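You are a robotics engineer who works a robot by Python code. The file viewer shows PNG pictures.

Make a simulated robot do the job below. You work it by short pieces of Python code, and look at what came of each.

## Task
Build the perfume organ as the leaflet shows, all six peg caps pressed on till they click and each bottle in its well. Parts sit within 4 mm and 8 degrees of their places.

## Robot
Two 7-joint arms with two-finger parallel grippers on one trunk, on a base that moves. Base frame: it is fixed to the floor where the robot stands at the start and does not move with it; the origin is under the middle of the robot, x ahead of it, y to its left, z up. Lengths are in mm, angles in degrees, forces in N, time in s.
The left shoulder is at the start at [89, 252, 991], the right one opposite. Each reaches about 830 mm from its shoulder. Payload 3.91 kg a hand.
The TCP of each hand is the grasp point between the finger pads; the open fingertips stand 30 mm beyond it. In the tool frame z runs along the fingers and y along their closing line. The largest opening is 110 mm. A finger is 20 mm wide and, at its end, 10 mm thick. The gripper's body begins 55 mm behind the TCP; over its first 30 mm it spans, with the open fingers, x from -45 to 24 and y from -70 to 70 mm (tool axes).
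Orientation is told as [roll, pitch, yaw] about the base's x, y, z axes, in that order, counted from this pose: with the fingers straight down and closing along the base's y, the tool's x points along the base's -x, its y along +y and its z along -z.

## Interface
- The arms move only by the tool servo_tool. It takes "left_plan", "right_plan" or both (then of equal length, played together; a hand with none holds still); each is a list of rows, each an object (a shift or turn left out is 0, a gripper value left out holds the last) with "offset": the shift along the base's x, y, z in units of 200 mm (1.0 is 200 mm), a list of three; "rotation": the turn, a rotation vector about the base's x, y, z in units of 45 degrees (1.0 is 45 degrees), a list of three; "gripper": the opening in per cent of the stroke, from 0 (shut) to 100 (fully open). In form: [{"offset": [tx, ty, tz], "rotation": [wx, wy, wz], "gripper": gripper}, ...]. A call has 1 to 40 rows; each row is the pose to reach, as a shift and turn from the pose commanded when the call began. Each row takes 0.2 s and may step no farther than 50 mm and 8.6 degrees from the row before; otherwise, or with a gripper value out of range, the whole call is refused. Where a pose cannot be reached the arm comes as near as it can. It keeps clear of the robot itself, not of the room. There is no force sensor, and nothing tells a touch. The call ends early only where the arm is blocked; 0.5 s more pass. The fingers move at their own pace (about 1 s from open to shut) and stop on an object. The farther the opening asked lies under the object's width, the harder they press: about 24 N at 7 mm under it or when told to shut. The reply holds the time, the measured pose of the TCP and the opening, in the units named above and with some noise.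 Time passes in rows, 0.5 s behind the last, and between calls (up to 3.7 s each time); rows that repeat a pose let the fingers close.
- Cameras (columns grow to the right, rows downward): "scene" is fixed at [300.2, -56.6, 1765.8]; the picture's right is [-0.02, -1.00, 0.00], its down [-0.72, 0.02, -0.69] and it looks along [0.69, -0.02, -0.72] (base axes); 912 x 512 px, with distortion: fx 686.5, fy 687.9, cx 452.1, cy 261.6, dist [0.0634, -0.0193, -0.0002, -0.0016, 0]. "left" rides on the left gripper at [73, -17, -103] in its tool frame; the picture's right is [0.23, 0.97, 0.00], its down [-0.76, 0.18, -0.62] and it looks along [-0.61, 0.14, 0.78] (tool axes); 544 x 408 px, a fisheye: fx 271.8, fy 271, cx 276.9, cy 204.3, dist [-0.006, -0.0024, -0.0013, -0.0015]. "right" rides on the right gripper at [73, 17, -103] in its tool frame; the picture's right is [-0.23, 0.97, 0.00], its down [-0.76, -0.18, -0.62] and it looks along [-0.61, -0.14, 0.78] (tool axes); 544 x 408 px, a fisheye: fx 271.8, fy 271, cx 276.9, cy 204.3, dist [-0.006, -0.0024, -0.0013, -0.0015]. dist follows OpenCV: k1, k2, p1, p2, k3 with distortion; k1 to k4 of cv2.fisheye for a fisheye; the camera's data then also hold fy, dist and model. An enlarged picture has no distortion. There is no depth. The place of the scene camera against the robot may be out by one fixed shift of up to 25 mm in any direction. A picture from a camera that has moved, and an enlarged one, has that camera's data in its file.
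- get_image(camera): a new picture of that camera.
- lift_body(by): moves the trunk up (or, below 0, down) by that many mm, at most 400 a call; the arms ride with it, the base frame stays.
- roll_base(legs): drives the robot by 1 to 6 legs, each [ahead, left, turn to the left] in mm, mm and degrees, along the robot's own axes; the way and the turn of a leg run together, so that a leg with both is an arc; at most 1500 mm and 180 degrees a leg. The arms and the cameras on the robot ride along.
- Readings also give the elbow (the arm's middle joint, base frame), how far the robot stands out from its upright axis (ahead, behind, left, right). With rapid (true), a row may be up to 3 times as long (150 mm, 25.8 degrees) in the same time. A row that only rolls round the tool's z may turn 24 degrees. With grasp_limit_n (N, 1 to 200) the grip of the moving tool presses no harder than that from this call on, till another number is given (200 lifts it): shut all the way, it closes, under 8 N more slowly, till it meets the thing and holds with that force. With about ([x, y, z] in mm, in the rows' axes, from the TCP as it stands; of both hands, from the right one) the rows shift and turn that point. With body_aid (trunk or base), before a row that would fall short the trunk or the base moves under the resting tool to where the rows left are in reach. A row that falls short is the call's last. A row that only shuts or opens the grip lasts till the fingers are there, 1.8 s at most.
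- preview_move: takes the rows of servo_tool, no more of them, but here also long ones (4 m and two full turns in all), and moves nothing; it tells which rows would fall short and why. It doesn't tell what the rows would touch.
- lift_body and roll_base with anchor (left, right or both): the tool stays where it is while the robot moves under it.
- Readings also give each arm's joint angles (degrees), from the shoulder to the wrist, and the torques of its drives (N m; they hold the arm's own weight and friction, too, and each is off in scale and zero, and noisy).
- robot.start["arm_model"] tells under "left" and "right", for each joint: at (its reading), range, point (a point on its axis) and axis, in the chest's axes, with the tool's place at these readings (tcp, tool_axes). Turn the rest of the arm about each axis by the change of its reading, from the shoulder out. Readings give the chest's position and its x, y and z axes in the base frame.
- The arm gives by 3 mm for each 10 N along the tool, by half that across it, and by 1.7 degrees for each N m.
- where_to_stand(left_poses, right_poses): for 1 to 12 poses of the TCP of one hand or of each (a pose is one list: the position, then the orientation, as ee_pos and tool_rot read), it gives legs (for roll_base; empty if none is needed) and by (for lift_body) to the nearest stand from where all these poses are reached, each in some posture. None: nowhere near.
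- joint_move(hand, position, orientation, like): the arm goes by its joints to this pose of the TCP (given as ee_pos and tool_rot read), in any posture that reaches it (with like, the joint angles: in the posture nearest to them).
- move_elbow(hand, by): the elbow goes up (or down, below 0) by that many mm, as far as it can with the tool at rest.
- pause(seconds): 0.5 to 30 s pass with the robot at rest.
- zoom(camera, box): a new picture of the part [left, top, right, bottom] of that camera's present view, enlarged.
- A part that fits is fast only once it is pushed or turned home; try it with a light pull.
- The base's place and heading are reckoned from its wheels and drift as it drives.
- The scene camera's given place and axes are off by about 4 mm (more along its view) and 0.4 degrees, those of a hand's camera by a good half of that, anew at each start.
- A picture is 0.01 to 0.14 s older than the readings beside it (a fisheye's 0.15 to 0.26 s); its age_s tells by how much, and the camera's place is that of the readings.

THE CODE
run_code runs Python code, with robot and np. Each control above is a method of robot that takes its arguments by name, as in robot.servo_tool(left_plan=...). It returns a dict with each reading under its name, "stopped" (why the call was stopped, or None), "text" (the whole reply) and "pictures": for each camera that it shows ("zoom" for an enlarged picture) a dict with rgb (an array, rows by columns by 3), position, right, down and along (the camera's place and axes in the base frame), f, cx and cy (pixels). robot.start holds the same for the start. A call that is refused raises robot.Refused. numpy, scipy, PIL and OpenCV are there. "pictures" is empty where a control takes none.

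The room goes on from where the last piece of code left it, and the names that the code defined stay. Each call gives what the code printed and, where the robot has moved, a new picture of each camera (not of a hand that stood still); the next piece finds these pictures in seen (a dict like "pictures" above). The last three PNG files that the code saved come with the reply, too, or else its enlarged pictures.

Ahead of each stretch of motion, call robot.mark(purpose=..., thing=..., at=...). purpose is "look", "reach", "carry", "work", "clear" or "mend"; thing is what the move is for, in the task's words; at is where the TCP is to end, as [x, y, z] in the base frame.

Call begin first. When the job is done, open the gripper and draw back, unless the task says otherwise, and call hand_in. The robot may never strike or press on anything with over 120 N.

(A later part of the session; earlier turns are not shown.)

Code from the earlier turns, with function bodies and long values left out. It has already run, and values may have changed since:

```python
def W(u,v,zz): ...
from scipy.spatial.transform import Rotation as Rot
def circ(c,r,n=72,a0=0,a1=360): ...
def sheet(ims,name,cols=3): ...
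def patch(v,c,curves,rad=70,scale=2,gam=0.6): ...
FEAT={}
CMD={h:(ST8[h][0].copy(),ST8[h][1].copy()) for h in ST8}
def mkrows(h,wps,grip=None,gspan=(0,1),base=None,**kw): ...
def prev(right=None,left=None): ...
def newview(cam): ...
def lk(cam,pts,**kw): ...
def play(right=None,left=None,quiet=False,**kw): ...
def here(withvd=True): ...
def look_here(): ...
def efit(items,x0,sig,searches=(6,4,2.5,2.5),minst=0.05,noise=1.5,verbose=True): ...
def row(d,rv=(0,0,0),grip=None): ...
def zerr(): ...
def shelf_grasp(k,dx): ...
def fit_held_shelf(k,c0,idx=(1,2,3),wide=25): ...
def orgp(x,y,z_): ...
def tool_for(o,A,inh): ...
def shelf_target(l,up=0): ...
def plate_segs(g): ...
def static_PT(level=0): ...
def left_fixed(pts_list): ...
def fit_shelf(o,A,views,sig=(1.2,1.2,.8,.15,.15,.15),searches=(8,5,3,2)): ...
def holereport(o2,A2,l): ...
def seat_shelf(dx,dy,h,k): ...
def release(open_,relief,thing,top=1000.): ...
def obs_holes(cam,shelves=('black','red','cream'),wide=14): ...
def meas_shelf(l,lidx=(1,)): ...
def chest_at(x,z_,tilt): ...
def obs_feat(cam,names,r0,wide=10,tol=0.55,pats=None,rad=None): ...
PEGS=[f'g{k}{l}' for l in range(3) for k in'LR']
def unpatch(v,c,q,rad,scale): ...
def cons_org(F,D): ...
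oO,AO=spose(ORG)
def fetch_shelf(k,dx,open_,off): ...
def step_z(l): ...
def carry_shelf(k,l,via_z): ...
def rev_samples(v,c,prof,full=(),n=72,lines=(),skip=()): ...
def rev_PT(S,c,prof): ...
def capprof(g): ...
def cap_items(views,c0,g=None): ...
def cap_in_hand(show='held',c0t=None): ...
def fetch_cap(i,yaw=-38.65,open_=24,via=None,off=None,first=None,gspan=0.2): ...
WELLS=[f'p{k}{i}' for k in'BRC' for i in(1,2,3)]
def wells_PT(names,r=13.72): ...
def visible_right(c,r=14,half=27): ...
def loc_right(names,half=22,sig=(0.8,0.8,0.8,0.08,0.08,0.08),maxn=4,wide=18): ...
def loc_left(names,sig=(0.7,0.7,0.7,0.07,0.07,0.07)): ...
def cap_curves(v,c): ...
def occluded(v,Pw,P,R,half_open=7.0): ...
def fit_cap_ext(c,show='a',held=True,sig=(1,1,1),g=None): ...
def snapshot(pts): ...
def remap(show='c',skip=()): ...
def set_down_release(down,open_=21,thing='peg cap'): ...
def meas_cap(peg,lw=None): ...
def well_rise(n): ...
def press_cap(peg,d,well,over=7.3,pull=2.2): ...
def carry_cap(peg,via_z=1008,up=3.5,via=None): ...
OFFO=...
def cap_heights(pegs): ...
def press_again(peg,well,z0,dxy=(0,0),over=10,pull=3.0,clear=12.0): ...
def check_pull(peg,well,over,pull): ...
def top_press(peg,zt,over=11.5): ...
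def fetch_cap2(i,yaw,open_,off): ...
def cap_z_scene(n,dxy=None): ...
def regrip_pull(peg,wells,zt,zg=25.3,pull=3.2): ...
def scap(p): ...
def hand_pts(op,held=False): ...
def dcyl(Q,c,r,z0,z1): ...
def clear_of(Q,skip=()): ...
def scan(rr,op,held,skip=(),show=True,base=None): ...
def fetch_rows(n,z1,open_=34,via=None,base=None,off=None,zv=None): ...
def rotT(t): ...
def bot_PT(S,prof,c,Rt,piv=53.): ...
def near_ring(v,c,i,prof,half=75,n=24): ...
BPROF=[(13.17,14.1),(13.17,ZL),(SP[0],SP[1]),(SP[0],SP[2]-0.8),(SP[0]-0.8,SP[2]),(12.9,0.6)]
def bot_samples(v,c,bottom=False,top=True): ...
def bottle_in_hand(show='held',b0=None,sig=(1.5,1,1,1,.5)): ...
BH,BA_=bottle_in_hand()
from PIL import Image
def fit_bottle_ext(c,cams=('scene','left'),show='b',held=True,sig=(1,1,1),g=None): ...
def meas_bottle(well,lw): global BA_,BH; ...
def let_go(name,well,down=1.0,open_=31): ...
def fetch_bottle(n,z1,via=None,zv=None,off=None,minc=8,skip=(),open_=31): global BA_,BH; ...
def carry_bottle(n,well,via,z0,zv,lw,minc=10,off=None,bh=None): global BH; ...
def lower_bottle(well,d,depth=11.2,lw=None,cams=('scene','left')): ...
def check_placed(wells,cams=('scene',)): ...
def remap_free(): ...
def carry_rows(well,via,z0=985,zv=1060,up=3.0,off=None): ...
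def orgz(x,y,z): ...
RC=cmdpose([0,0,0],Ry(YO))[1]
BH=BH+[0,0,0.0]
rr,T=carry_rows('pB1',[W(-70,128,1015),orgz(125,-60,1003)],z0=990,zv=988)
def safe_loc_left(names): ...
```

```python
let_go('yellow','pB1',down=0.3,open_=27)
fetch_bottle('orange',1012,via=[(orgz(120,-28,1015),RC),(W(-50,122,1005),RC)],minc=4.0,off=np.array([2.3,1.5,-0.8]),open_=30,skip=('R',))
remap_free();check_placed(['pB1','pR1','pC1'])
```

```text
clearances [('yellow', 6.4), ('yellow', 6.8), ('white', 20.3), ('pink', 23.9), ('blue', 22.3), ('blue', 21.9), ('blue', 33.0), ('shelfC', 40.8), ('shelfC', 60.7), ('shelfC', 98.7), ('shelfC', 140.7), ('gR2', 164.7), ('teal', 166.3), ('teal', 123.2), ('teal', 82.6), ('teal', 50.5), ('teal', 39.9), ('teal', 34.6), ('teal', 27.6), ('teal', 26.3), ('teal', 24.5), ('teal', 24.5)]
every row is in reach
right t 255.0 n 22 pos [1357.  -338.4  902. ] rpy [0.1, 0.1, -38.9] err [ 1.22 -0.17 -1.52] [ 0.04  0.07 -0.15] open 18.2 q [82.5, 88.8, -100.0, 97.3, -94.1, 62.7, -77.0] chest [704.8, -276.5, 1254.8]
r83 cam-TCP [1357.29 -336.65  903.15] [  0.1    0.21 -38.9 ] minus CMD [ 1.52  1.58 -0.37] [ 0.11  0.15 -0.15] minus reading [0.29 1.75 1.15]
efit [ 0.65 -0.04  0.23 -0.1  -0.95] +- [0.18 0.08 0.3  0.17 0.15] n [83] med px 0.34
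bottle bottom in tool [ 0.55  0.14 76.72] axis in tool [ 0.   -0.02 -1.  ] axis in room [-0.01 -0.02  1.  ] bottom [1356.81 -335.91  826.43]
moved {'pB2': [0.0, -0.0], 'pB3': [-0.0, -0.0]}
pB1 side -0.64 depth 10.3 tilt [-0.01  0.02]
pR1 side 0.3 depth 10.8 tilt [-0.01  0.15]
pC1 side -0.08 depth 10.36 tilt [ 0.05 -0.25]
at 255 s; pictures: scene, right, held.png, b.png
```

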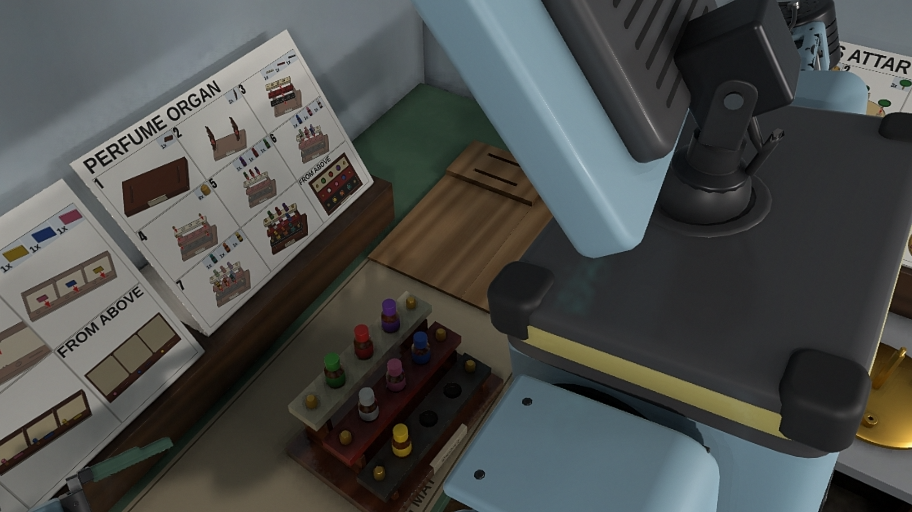

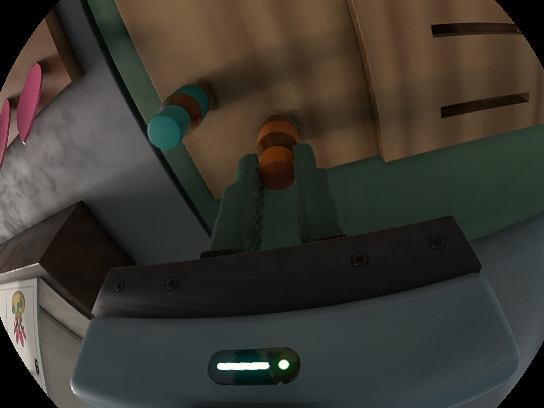

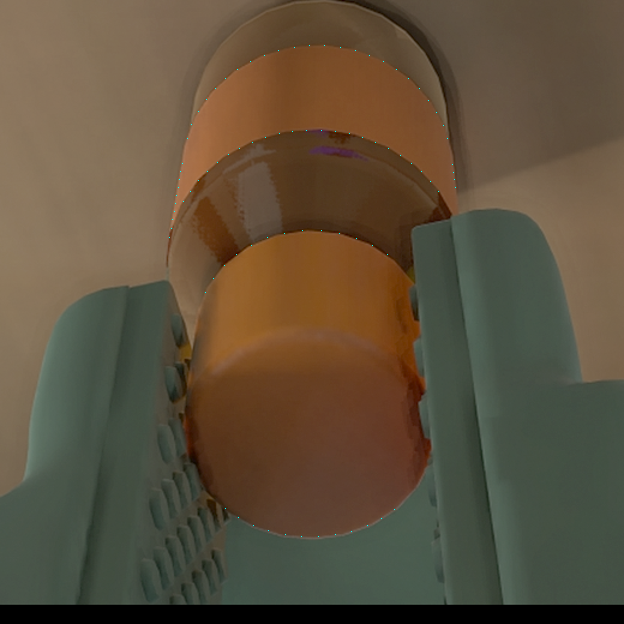

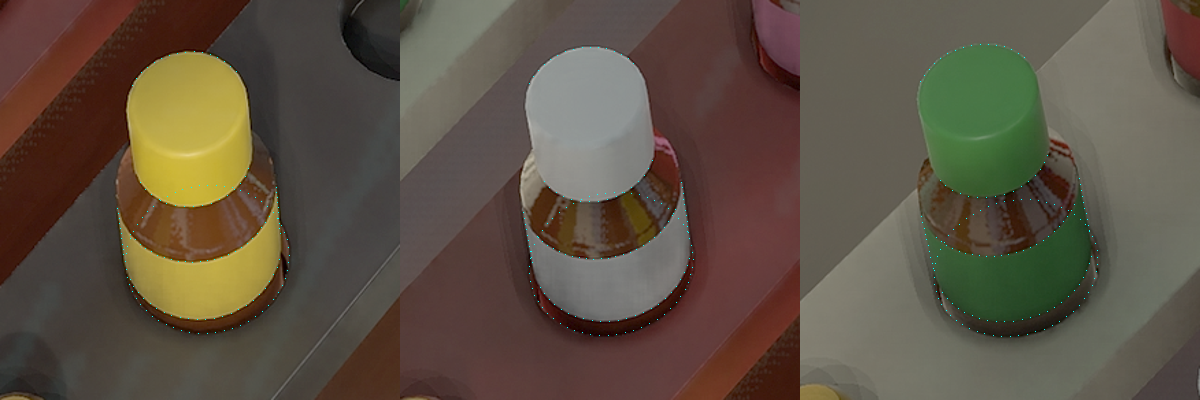

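```python
def meas_bottle(well,lw=None,c0=None):
    global BH,BA_
    look_here();BH,BA_=bottle_in_hand(None,BH);P,R=here();g=FEAT[well];c=P+R@BH;print('tool-based',AO@(c-g))
    newview('scene');a=R@BA_;Rb=Rot.from_rotvec(np.cross([0,0,1.],a)).as_matrix()
    vs=lk('scene',[c+[0,0,5],c+[0,0,45]],n=3);vr=lk('right',[g-AO[0]*16,g+[0,0,50]],n=3)
    def bfn(v,idx):
        S=bot_samples(v,c,top=False);S=S[~occluded(v,rev_PT(S,c,BPROF)[0],P,R,half_open=9.5)]
        def fn(x):
            Pp,T=rev_PT(S,np.zeros(3),BPROF);return c+idx(x)+Pp@Rb.T,T@Rb.T
        return fn
    Sw=near_ring(vr,g,0,None,half=62,n=30)
    items=[(vs,bfn(vs,lambda x:x[:3]+x[3:6]*0)),(vr,bfn(vr,lambda x:x[:3]+x[3:6])),(vr,lambda x:rev_PT(Sw,g+x[3:6],[(13.73,0)]))]
    x=efit(items,np.zeros(6),[1.2]*3+[1]*3,searches=(11,8,5,3,2),minst=0.03)
    d=c+x[:3]-g;print('JOINT bottom minus well',AO@d)
    r1=int(32*vs['f']/np.dot(c-vs['position'],vs['along']));r2=int(26*vr['f']/np.dot(g-vr['position'],vr['along']))
    sheet([patch(vs,c+[0,0,18],[items[0][1](x)[0],circ(g,13.71,60)[0]],rad=r1,scale=280/r1),patch(vr,g+[0,0,12],[items[1][1](x)[0],items[2][1](x)[0]],rad=r2,scale=280/r2)],'b',2)
    return d,d
d,d2=carry_bottle('orange','pB2',[W(-70,126,1015),orgz(132,-60,1003)],985,990,None,bh=BH-[0,0,0.2],minc=13)
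```

```text
clearances [('teal', 29.6), ('teal', 31.8), ('teal', 36.7), ('teal', 33.5), ('teal', 36.3), ('teal', 56.0), ('teal', 90.2), ('teal', 130.3), ('teal', 172.1), ('gR2', 167.4), ('shelfC', 125.0), ('shelfC', 85.5), ('shelfR', 50.5), ('shelfR', 22.0), ('shelfR', 17.7), ('shelfR', 19.5), ('shelfR', 17.6), ('shelfR', 16.2), ('shelfR', 15.8), ('shelfR', 15.7), ('shelfR', 15.7), ('shelfR', 15.7)]
every row is in reach
right t 260.0 n 22 pos [832.3 -23.1 954.5] rpy [-0.9, 0.0, -38.9] err [ 1.87  0.05 -0.76] [-0.13 -0.06 -0.15] open 18.2 q [84.5, 6.6, -95.9, 111.6, -106.0, 88.4, 19.6] chest [704.6, -276.7, 1255.1]
r84 cam-TCP [833.53 -22.88 954.78] [ -1.02  -0.02 -38.92] minus CMD [ 3.11  0.27 -0.48] [-0.23  0.   -0.17] minus reading [1.23 0.22 0.28]
efit [ 0.46 -0.8  -0.54 -0.21 -0.81] +- [0.17 0.08 0.29 0.16 0.14] n [85] med px 0.21
bottle bottom in tool [ 0.82  0.08 75.98] axis in tool [ 0.   -0.01 -1.  ] axis in room [-0.    0.01  1.  ] bottom [832.12 -23.37 878.81]
tool-based [ 1.89 -0.19  2.77]
efit [-0.49  0.67 -1.88  0.54 -0.82  1.44] +- [0.1  0.06 0.22 0.12 0.13 0.42] n [60, 73, 30] med px 0.21
JOINT bottom minus well [1.09 0.03 0.89]
at 260 s; pictures: scene, right, b.png
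```

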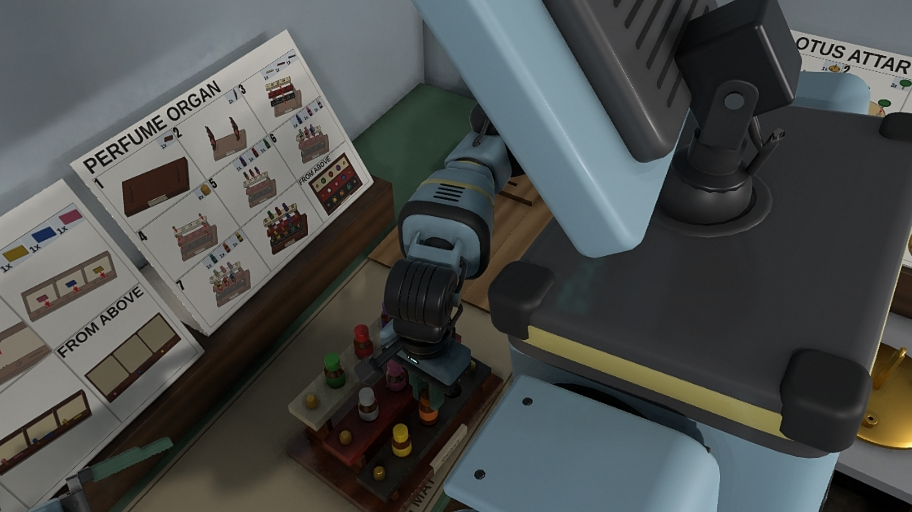

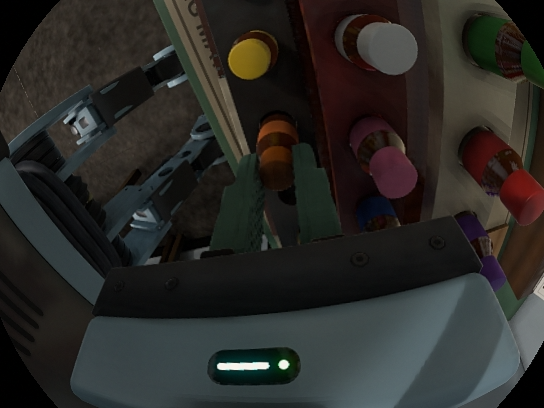

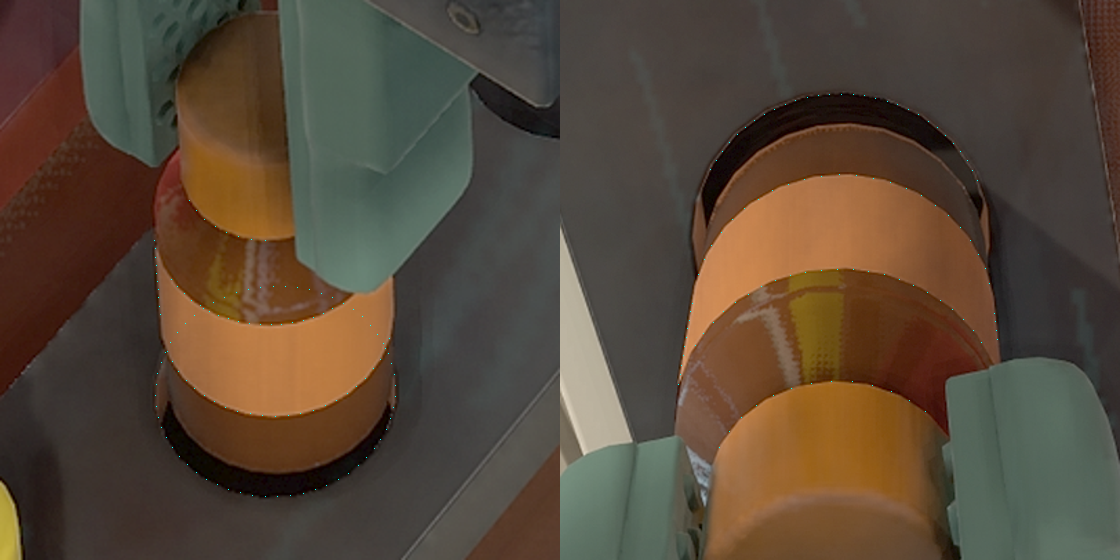

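```python
def bottle_true(w):
    """placed bottle on its well's floor, from the scene camera"""
    g=FEAT[w];c=g-[0,0,10.9];v=lk('scene',[c+[0,0,5],c+[0,0,55]],n=3);S=bot_samples(v,c)
    x=efit([(v,lambda x:rev_PT(S,c+np.r_[x,0],BPROF))],np.zeros(2),[1,1],searches=(9,6,3,2),minst=0.04,verbose=False);return c+np.r_[x,0]
YB=bottle_true('pB1');print(AO@(YB-FEAT['pB1']))
def meas3(well,refs,show='b'):
    P,R=here();g=FEAT[well];c=P+R@BH
    newview('scene');newview('left');a=R@BA_;Rb=Rot.from_rotvec(np.cross([0,0,1.],a)).as_matrix()
    vs=lk('scene',[c+[0,0,5],c+[0,0,45]],n=3);vr=lk('right',[g-AO[0]*16,g+[0,0,50]],n=3);vl=lk('left',[c+[0,0,5],c+[0,0,50]],n=3)
    def bfn(v,idx,others=()):
        S=bot_samples(v,c,top=False);Pw=rev_PT(S,c,BPROF)[0];S=S[~occluded(v,Pw,P,R,half_open=9.5)]
        for o in others:
            Pw=rev_PT(S,c,BPROF)[0];dr=v['position']-Pw;dr/=np.linalg.norm(dr,axis=1)[:,None];X=Pw[:,None,:]+dr[:,None,:]*np.arange(0,200,1.)[None,:,None]
            rr_=np.hypot(X[...,0]-o[0],X[...,1]-o[1]);z=X[...,2]-o[2];S=S[~(((rr_<14.5)&(z<42))|((rr_<11.2)&(z<62.5))).any(1)]
        def fn(x):
            Pp,T=rev_PT(S,np.zeros(3),BPROF);return c+idx(x)+Pp@Rb.T,T@Rb.T
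        return fn
    Sw=near_ring(vr,g,0,None,half=62,n=30)
    items=[(vs,bfn(vs,lambda x:x[:3])),(vr,bfn(vr,lambda x:x[:3]+x[3:6])),(vr,lambda x:rev_PT(Sw,g+x[3:6],[(13.73,0)])),(vl,bfn(vl,lambda x:x[:3]+x[6:9],refs))]
    o=refs[0];vy=lk('left',[o+[0,0,10],o+[0,0,60]],n=3);Sy=bot_samples(vy,o)
    items.append((vy,lambda x:rev_PT(Sy,o+x[6:9],BPROF)))
    x=efit(items,np.zeros(9),[1.2]*3+[1]*3+[1]*3,searches=(11,8,5,3,2),minst=0.03)
    d=c+x[:3]-g;print('JOINT3 bottom minus well',AO@d)
    ims=[]
    for v,fs,cc in((vs,[0],c),(vr,[1,2],c),(vl,[3],c),(vy,[4],o+[0,0,12])):
        r1=int(34*v['f']/np.dot(cc-v['position'],v['along']));ims.append(patch(v,cc+[0,0,20],[items[i][1](x)[0] for i in fs],rad=r1,scale=200/r1))
    sheet(ims,show,4);return d
d=meas3('pB2',[YB])
```

```text
[ -0.2    0.71 -10.9 ]
efit [-0.39  0.66 -2.09  0.46 -0.83  1.59  0.82  1.21  0.6 ] +- [0.07 0.06 0.13 0.1  0.12 0.4  0.39 0.45 0.39] n [60, 73, 30, 59, 99] med px 0.17
JOINT3 bottom minus well [1.17 0.08 0.68]
at 260 s; pictures: b.png
```

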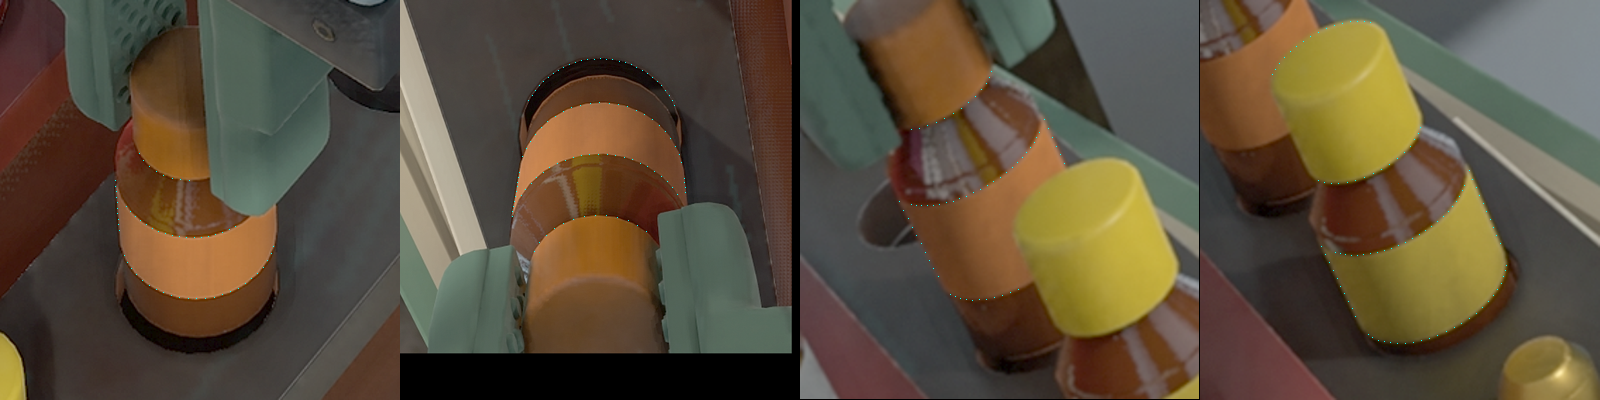

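```python
def lower2(well,d,refs,depth=11.2):
    dxy=-np.array([d[0],d[1],0]);dn=d[2]+depth
    zs=[0.]+([d[2]*0.4] if np.linalg.norm(dxy)>0.7 else [])+[d[2]+1.0,d[2]+5,dn-2,dn-0.4,dn]
    play([row(dxy+[0,0,-z]) for z in zs],quiet=True)
    print('lag',zerr());look_here();return meas3(well,refs)
e=lower2('pB2',AO.T@np.array([0.85,0.05,1.2]),[YB])
```

```text
lag -0.8160637098038706
r85 cam-TCP [831.58 -22.58 942.18] [ -0.93   0.04 -38.91] minus CMD [ 1.84  0.08 -0.67] [-0.13 -0.01 -0.16] minus reading [ 1.78 -0.18  0.88]
efit [-0.47  0.89 -0.25  0.41 -0.85  0.37  0.49  1.74  1.02] +- [0.09 0.06 0.15 0.12 0.13 0.42 0.4  0.47 0.41] n [59, 69, 21, 39, 99] med px 0.21
JOINT3 bottom minus well [ -0.81  -0.66 -10.08]
at 262 s; pictures: scene, right, b.png
```

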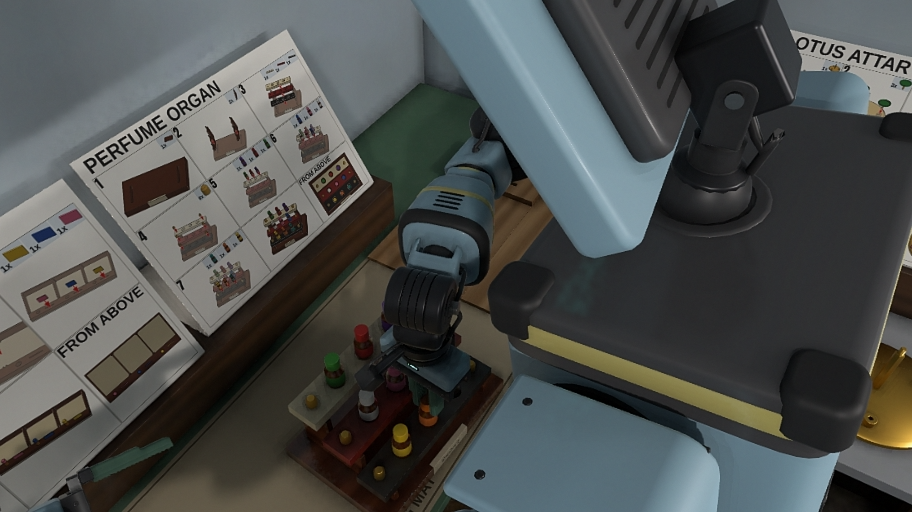

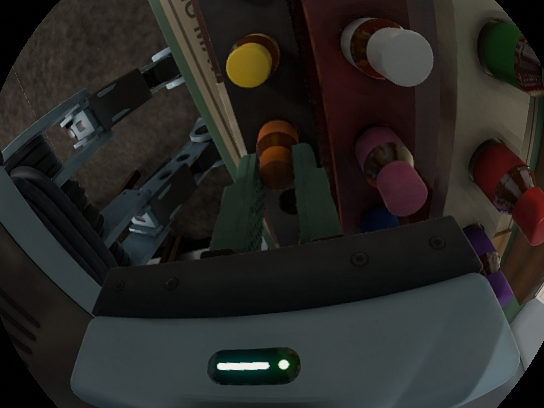

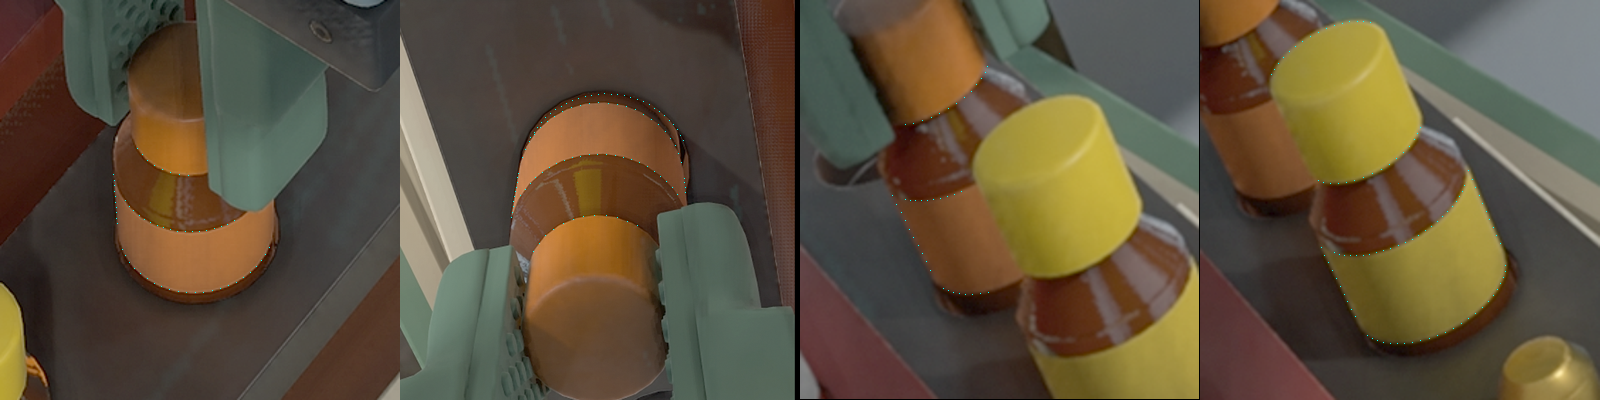

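```python
let_go('orange','pB2',down=0.9,open_=27)
fetch_bottle('teal',1012,via=[(orgz(125,-30,1015),RC),(W(-40,122,1005),RC)],minc=3.5,off=np.array([2.2,1.3,-0.7]),open_=30,skip=('R',))
remap_free();check_placed(['pB1','pB2','pR2'])
```

```text
clearances [('orange', 6.6), ('orange', 6.9), ('pink', 20.4), ('blue', 23.0), ('blue', 22.1), ('blue', 42.5), ('shelfC', 44.0), ('shelfC', 70.1), ('shelfC', 109.2), ('gR2', 147.1), ('gR2', 171.0), ('shelfC', 197.2), ('shelfC', 229.0), ('shelfC', 264.7), ('shelfC', 301.4), ('shelfC', 332.6), ('shelfC', 349.0), ('shelfC', 347.7), ('shelfC', 347.0), ('shelfC', 347.0)]
every row is in reach
right t 267.3 n 20 pos [1296.7 -352.   902.4] rpy [0.1, -0.2, -38.9] err [ 2.45  0.56 -1.02] [-0.15 -0.17 -0.15] open 18.1 q [75.4, 95.1, -96.1, 112.0, -100.5, 60.8, -66.9] chest [705.2, -276.4, 1252.8]
r86 cam-TCP [1296.99 -351.15  903.19] [  0.13  -0.06 -38.82] minus CMD [ 2.74  1.41 -0.23] [-0.03 -0.08 -0.07] minus reading [0.29 0.85 0.79]
efit [ 0.58 -0.01 -0.16  0.04 -0.93] +- [0.17 0.08 0.29 0.16 0.15] n [83] med px 0.25
bottle bottom in tool [ 0.62  0.15 76.33] axis in tool [-0.   -0.02 -1.  ] axis in room [-0.01 -0.01  1.  ] bottom [1296.77 -350.56  826.86]
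moved {'pB3': [-0.0, -0.0]}
pB1 side -0.65 depth 10.34 tilt [-0.02  0.04]
pB2 side -0.1 depth 12.38 tilt [-0.05  0.24]
pR2 side 0.26 depth 10.82 tilt [0.02 0.06]
at 267 s; pictures: scene, right, held.png, b.png
```

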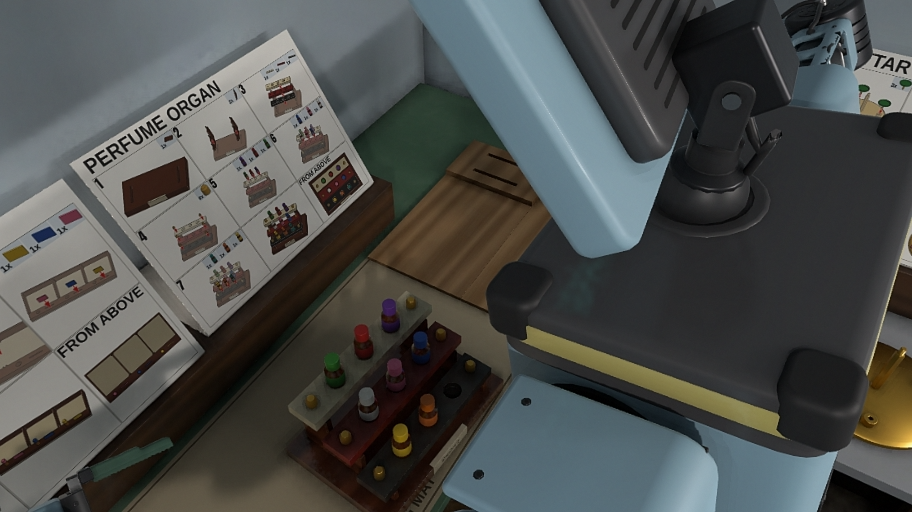

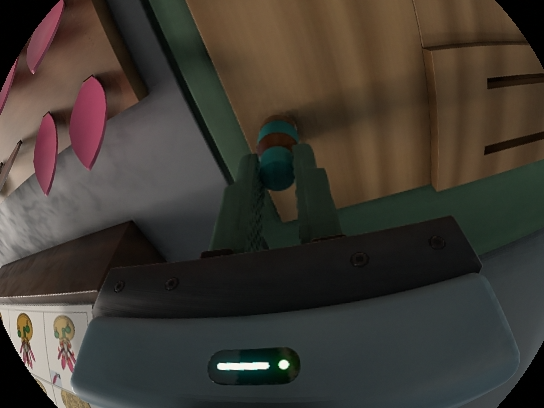

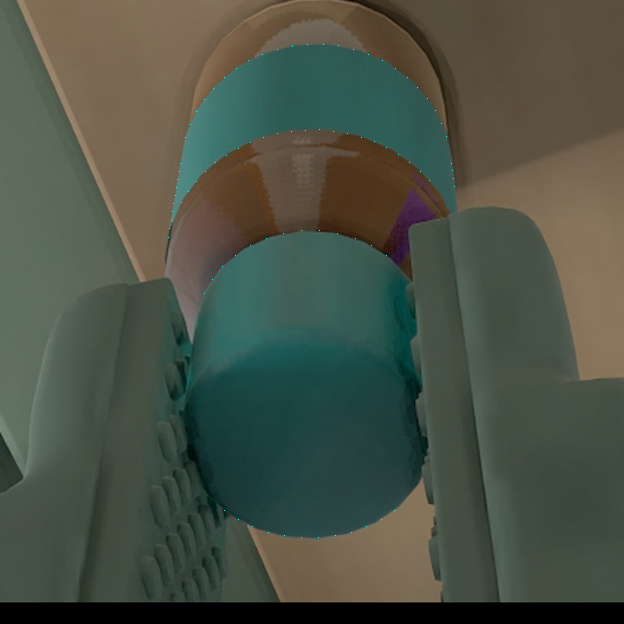

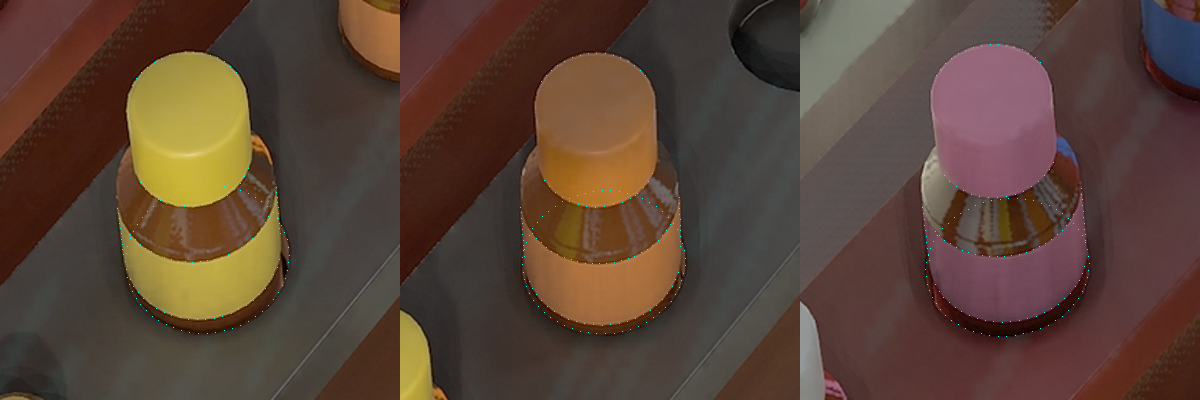

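```python
OB=bottle_true('pB2');print(AO@(OB-FEAT['pB2']))
OFFB=OFFO+AO.T@np.array([0.1,0.0,0.2])
d,d2=carry_bottle('teal','pB3',[W(-60,122,1010),orgz(140,-55,1002)],960,994,None,bh=BH-[0,0,0.1],minc=13)
if d is not None: d3=meas3('pB3',[OB,YB],show='a')
```

```text
[ -0.65  -0.38 -10.9 ]
clearances [('shelfC', 347.3), ('shelfC', 349.1), ('shelfC', 344.2), ('shelfC', 305.6), ('shelfC', 267.5), ('shelfC', 231.8), ('shelfC', 199.8), ('gR2', 172.9), ('shelfC', 147.5), ('shelfR', 104.3), ('shelfR', 64.9), ('shelfR', 30.0), ('shelfR', 16.0), ('shelfR', 16.8), ('shelfR', 16.0), ('shelfR', 15.6), ('shelfR', 15.5), ('shelfR', 15.5), ('shelfR', 15.5)]
every row is in reach
right t 271.3 n 19 pos [877.  -59.6 954.1] rpy [-1.0, -0.1, -39.0] err [ 1.5  -0.64 -1.48] [-0.19  0.05 -0.25] open 18.1 q [84.1, 16.5, -95.9, 120.9, -107.4, 88.9, 19.1] chest [704.9, -277.1, 1253.7]
r87 cam-TCP [876.5  -57.66 954.09] [ -0.9   -0.05 -38.94] minus CMD [ 1.    1.3  -1.49] [-0.08  0.02 -0.19] minus reading [-0.5   1.94 -0.01]
efit [ 0.13 -0.84 -0.15  0.05 -0.82] +- [0.17 0.08 0.29 0.16 0.14] n [83] med px 0.23
bottle bottom in tool [ 0.8   0.06 76.08] axis in tool [-0.   -0.01 -1.  ] axis in room [0. 0. 1.] bottom [875.22 -58.08 878.01]
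tool-based [-0.76 -0.56  1.96]
efit [ 1.13 -0.26 -0.54 -1.09  0.18  0.3 ] +- [0.11 0.06 0.22 0.12 0.13 0.41] n [61, 72, 27] med px 0.18
JOINT bottom minus well [ 0.28 -0.05  1.43]
efit [-0.05 -0.19  1.31 -0.    0.24 -1.16  0.02  0.4   1.15] +- [0.13 0.07 0.17 0.15 0.14 0.41 0.52 0.56 0.42] n [61, 72, 13, 49, 78] med px 0.29
JOINT3 bottom minus well [-0.68 -0.74  3.28]
at 271 s; pictures: scene, right, b.png, a.png
```

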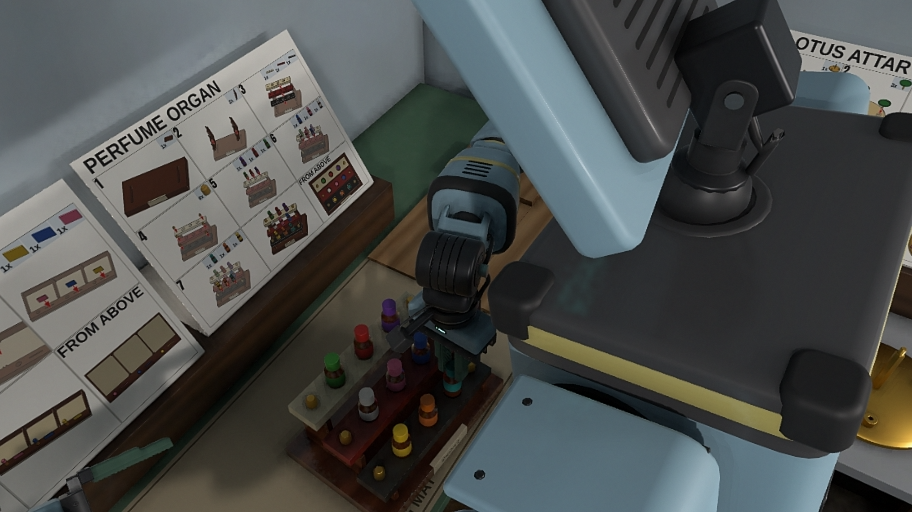

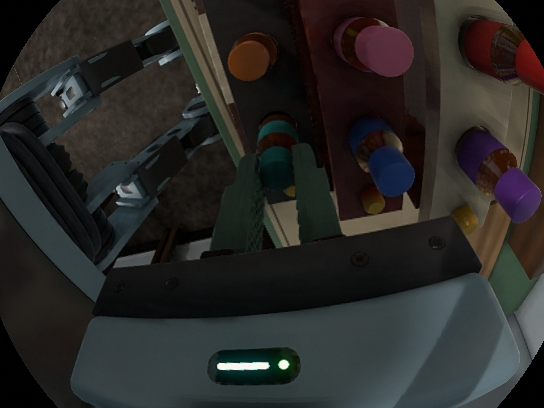

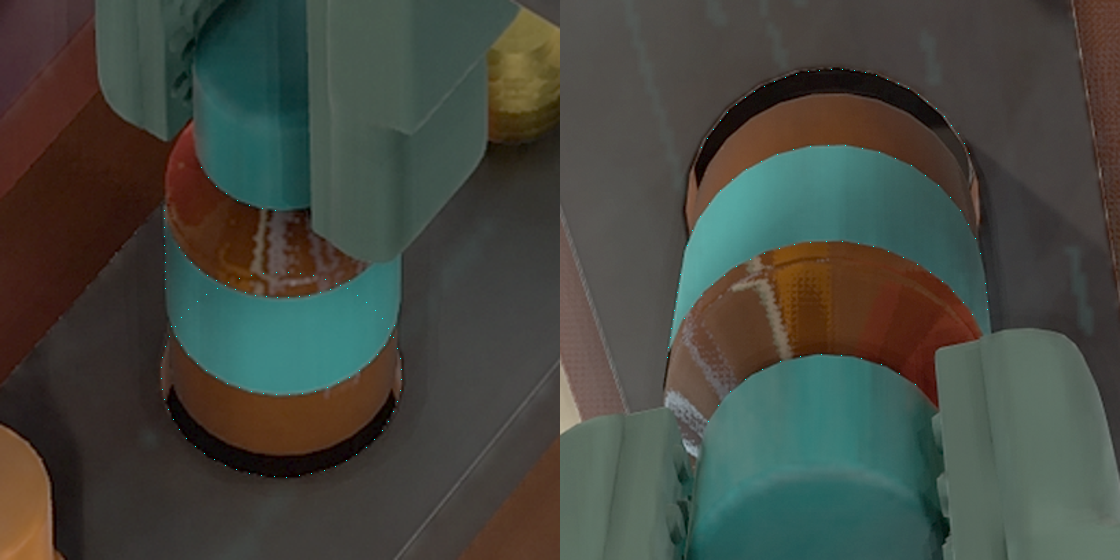

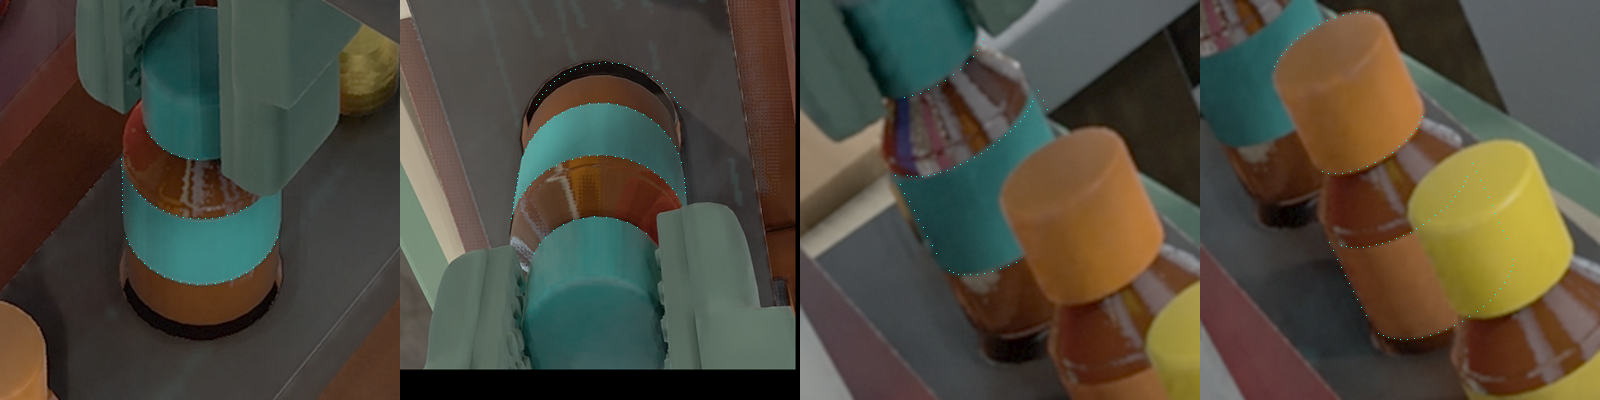

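```python
e=lower2('pB3',AO.T@np.array([-0.2,-0.15,2.4]),[OB,YB])
```

```text
lag -0.03373331410159608
r88 cam-TCP [877.41 -58.29 942.68] [ -0.79   0.08 -38.97] minus CMD [1.65 0.68 0.71] [ 0.08  0.06 -0.22] minus reading [-0.09  0.31  2.08]
efit [ 0.57  0.11 -1.43 -0.57 -0.06  1.54  0.81 -0.17  1.02] +- [0.08 0.07 0.15 0.11 0.13 0.4  0.54 0.57 0.44] n [61, 72, 21, 40, 79] med px 0.23
JOINT3 bottom minus well [  0.54   0.11 -10.87]
at 273 s; pictures: scene, right, b.png
```

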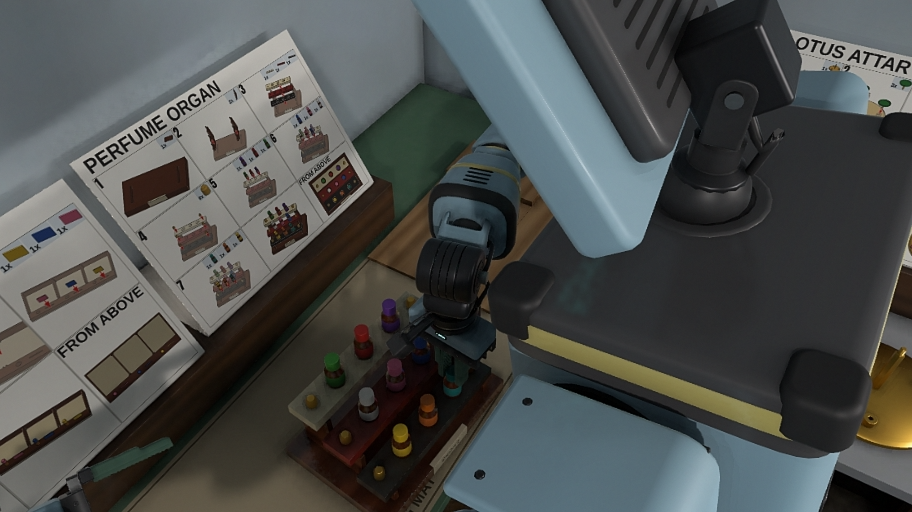

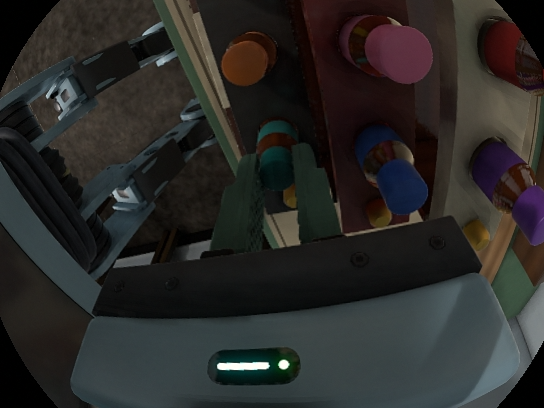

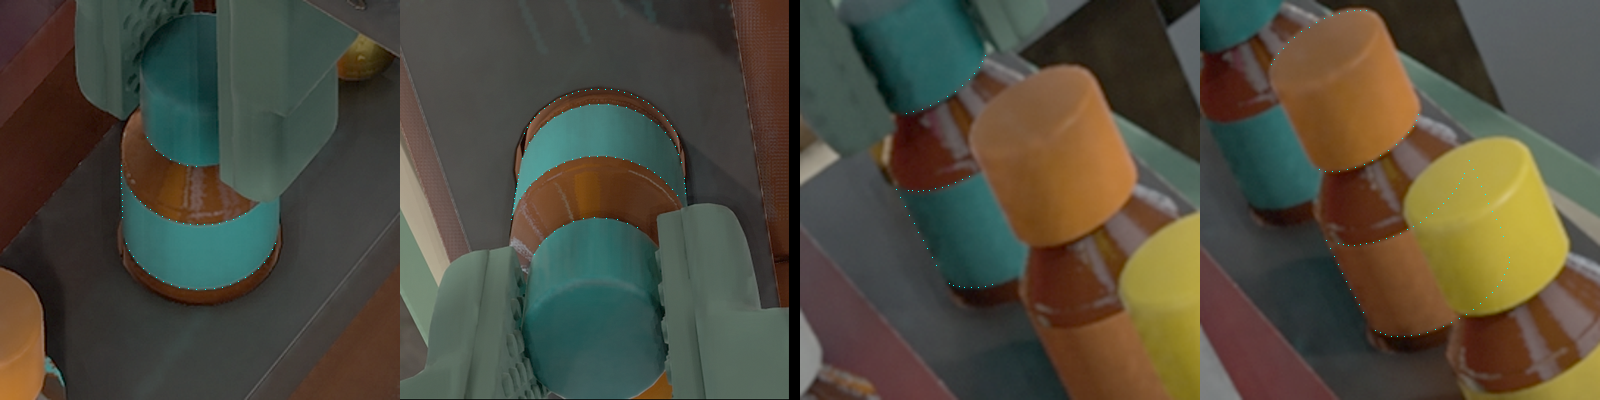

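```python
let_go('teal','pB3',down=0.2,open_=27)
P0,R0_=CMD['right'];E=W(20,160,1060)
rr=mkrows('right',[([P0[0],P0[1],1030],R0_),(orgz(150,-15,1050),RC),(E,RC)],blend=[25,50],grip=100,gspan=(0.55,1))
cl=scan(rr,30,False,skip=('R',),show=False);print(cl)
if min(c[1] for c in cl)>3.5 and prev(rr):
    robot.mark(purpose='clear',thing='perfume organ',at=[float(a) for a in E])
    play(rr)
check_placed(WELLS)
for n in PEGS: print(n,cap_z_scene(n)[:2])
z=robot.zoom(camera='scene',box=[270,275,520,512])['pictures']['zoom']['rgb']
Image.fromarray((255*(z/255.)**0.6).astype('uint8')).resize((z.shape[1]*3//2,z.shape[0]*3//2),Image.LANCZOS).save('final.png')
```

```text
[('teal', 4.9), ('teal', 5.2), ('blue', 22.0), ('blue', 32.5), ('blue', 53.6), ('gR2', 70.8), ('shelfC', 85.7), ('shelfC', 113.1), ('shelfC', 144.6), ('shelfC', 171.9), ('shelfC', 191.5), ('shelfC', 202.5)]
every row is in reach
right t 276.2 n 12 pos [1162.6 -132.  1058.7] rpy [0.0, -0.3, -38.7] err [ 0.98  0.62 -1.3 ] [-0.29 -0.18  0.05] open 109.8 q [92.9, 62.9, -82.3, 121.3, -91.8, 93.2, -28.5] chest [704.9, -277.3, 1253.9]
pB1 side -0.65 depth 10.35 tilt [-0.01  0.03]
pB2 side -0.1 depth 12.38 tilt [-0.05  0.23]
pB3 side 0.19 depth 10.22 tilt [-0.06  0.12]
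pR1 side 0.3 depth 10.8 tilt [-0.    0.15]
pR2 side 0.25 depth 10.82 tilt [0.03 0.06]
pR3 side -0.05 depth 11.16 tilt [-0.    0.17]
pC1 side -0.08 depth 10.36 tilt [ 0.04 -0.27]
pC2 side 0.22 depth 9.94 tilt [ 0.04 -0.01]
pC3 side 0.61 depth 10.6 tilt [ 0.04 -0.13]
gL0 (np.float64(0.2), np.float64(-8.73))
gR0 (np.float64(-0.64), np.float64(-7.73))
gL1 (np.float64(-0.09), np.float64(-7.81))
gR1 (np.float64(-0.21), np.float64(-7.71))
gL2 (np.float64(0.03), np.float64(-8.19))
gR2 (np.float64(-0.02), np.float64(-8.05))
at 276 s; pictures: scene, right, b.png, final.png
```

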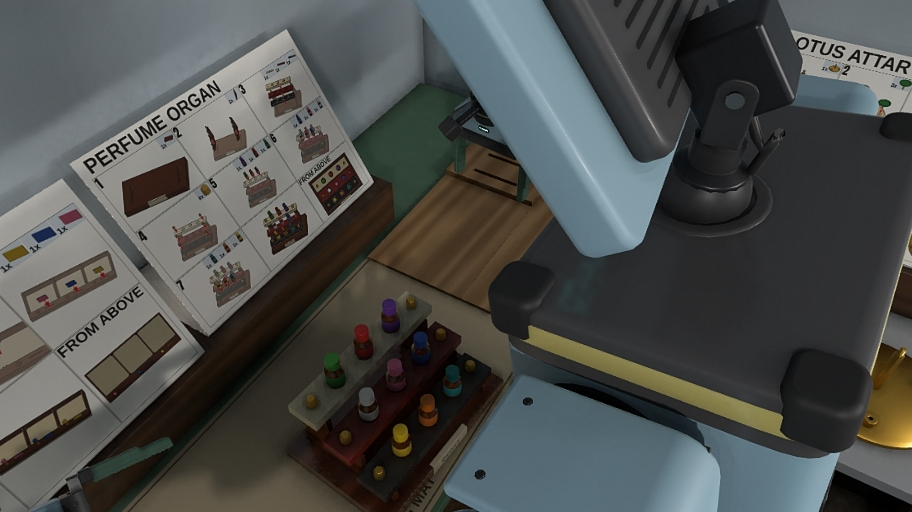

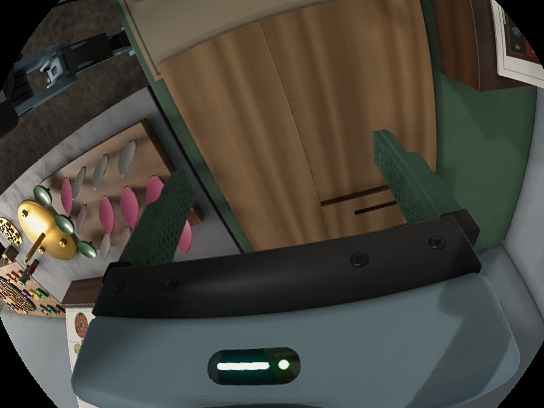

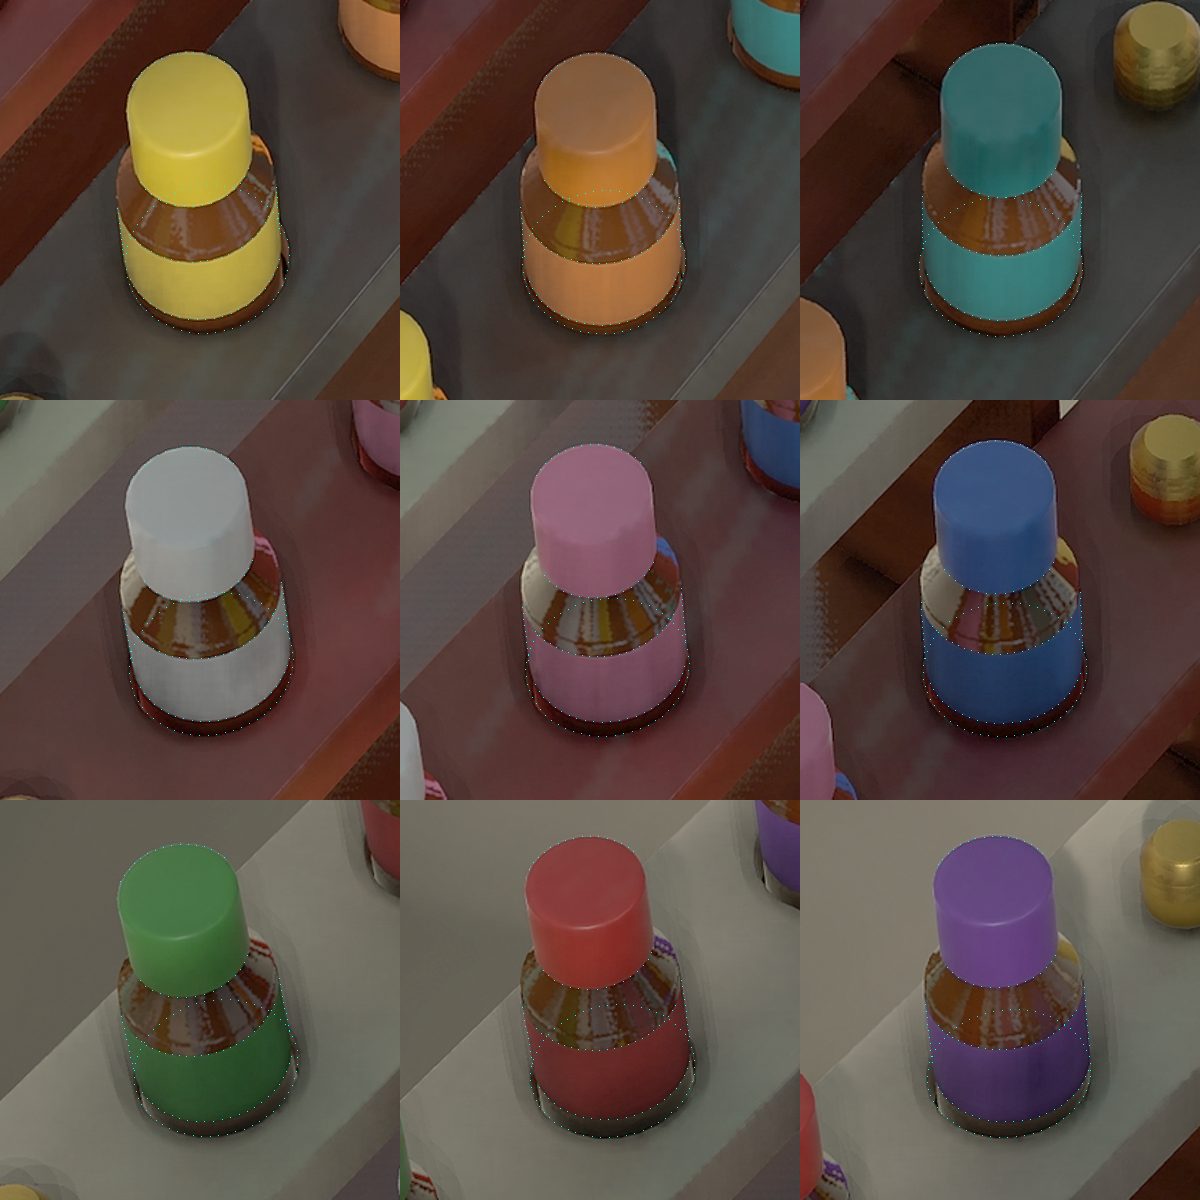

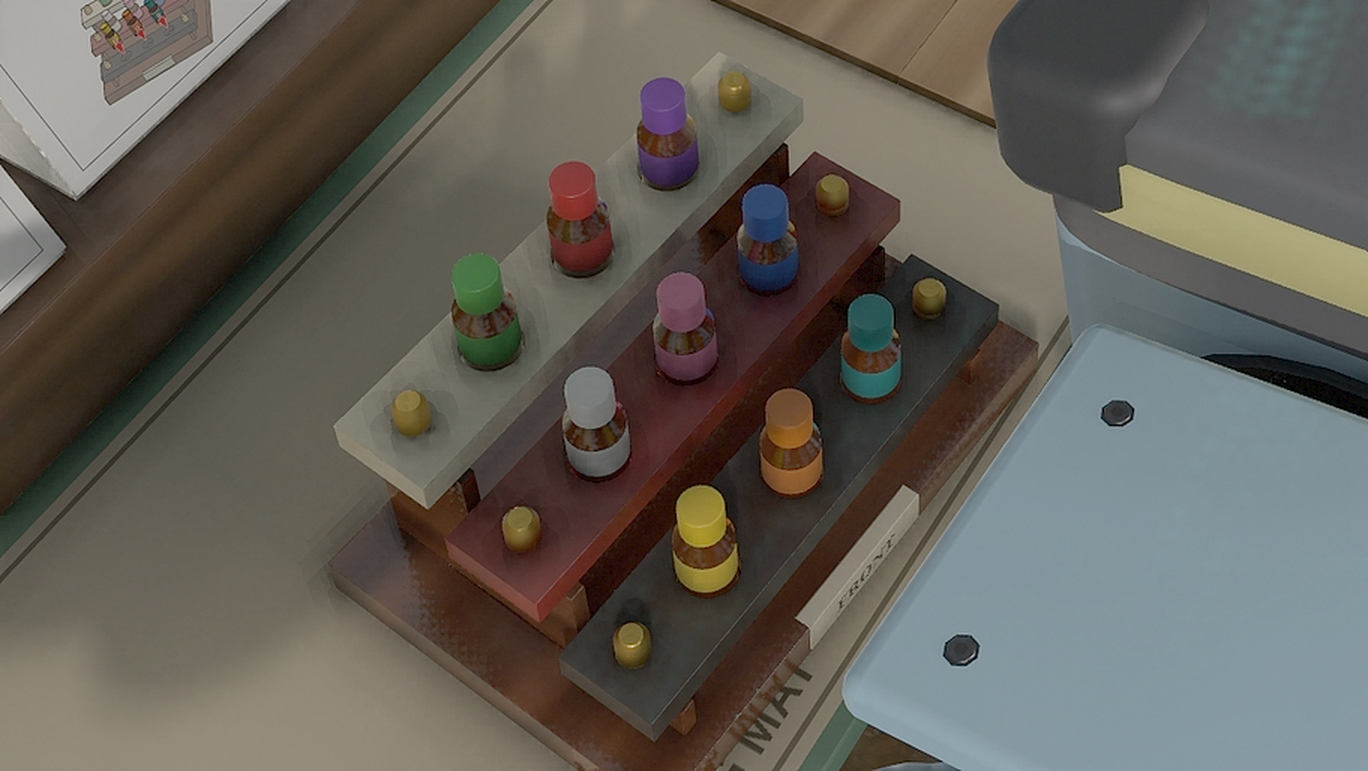

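Request:
hand_in()

```text
Handed in.
```

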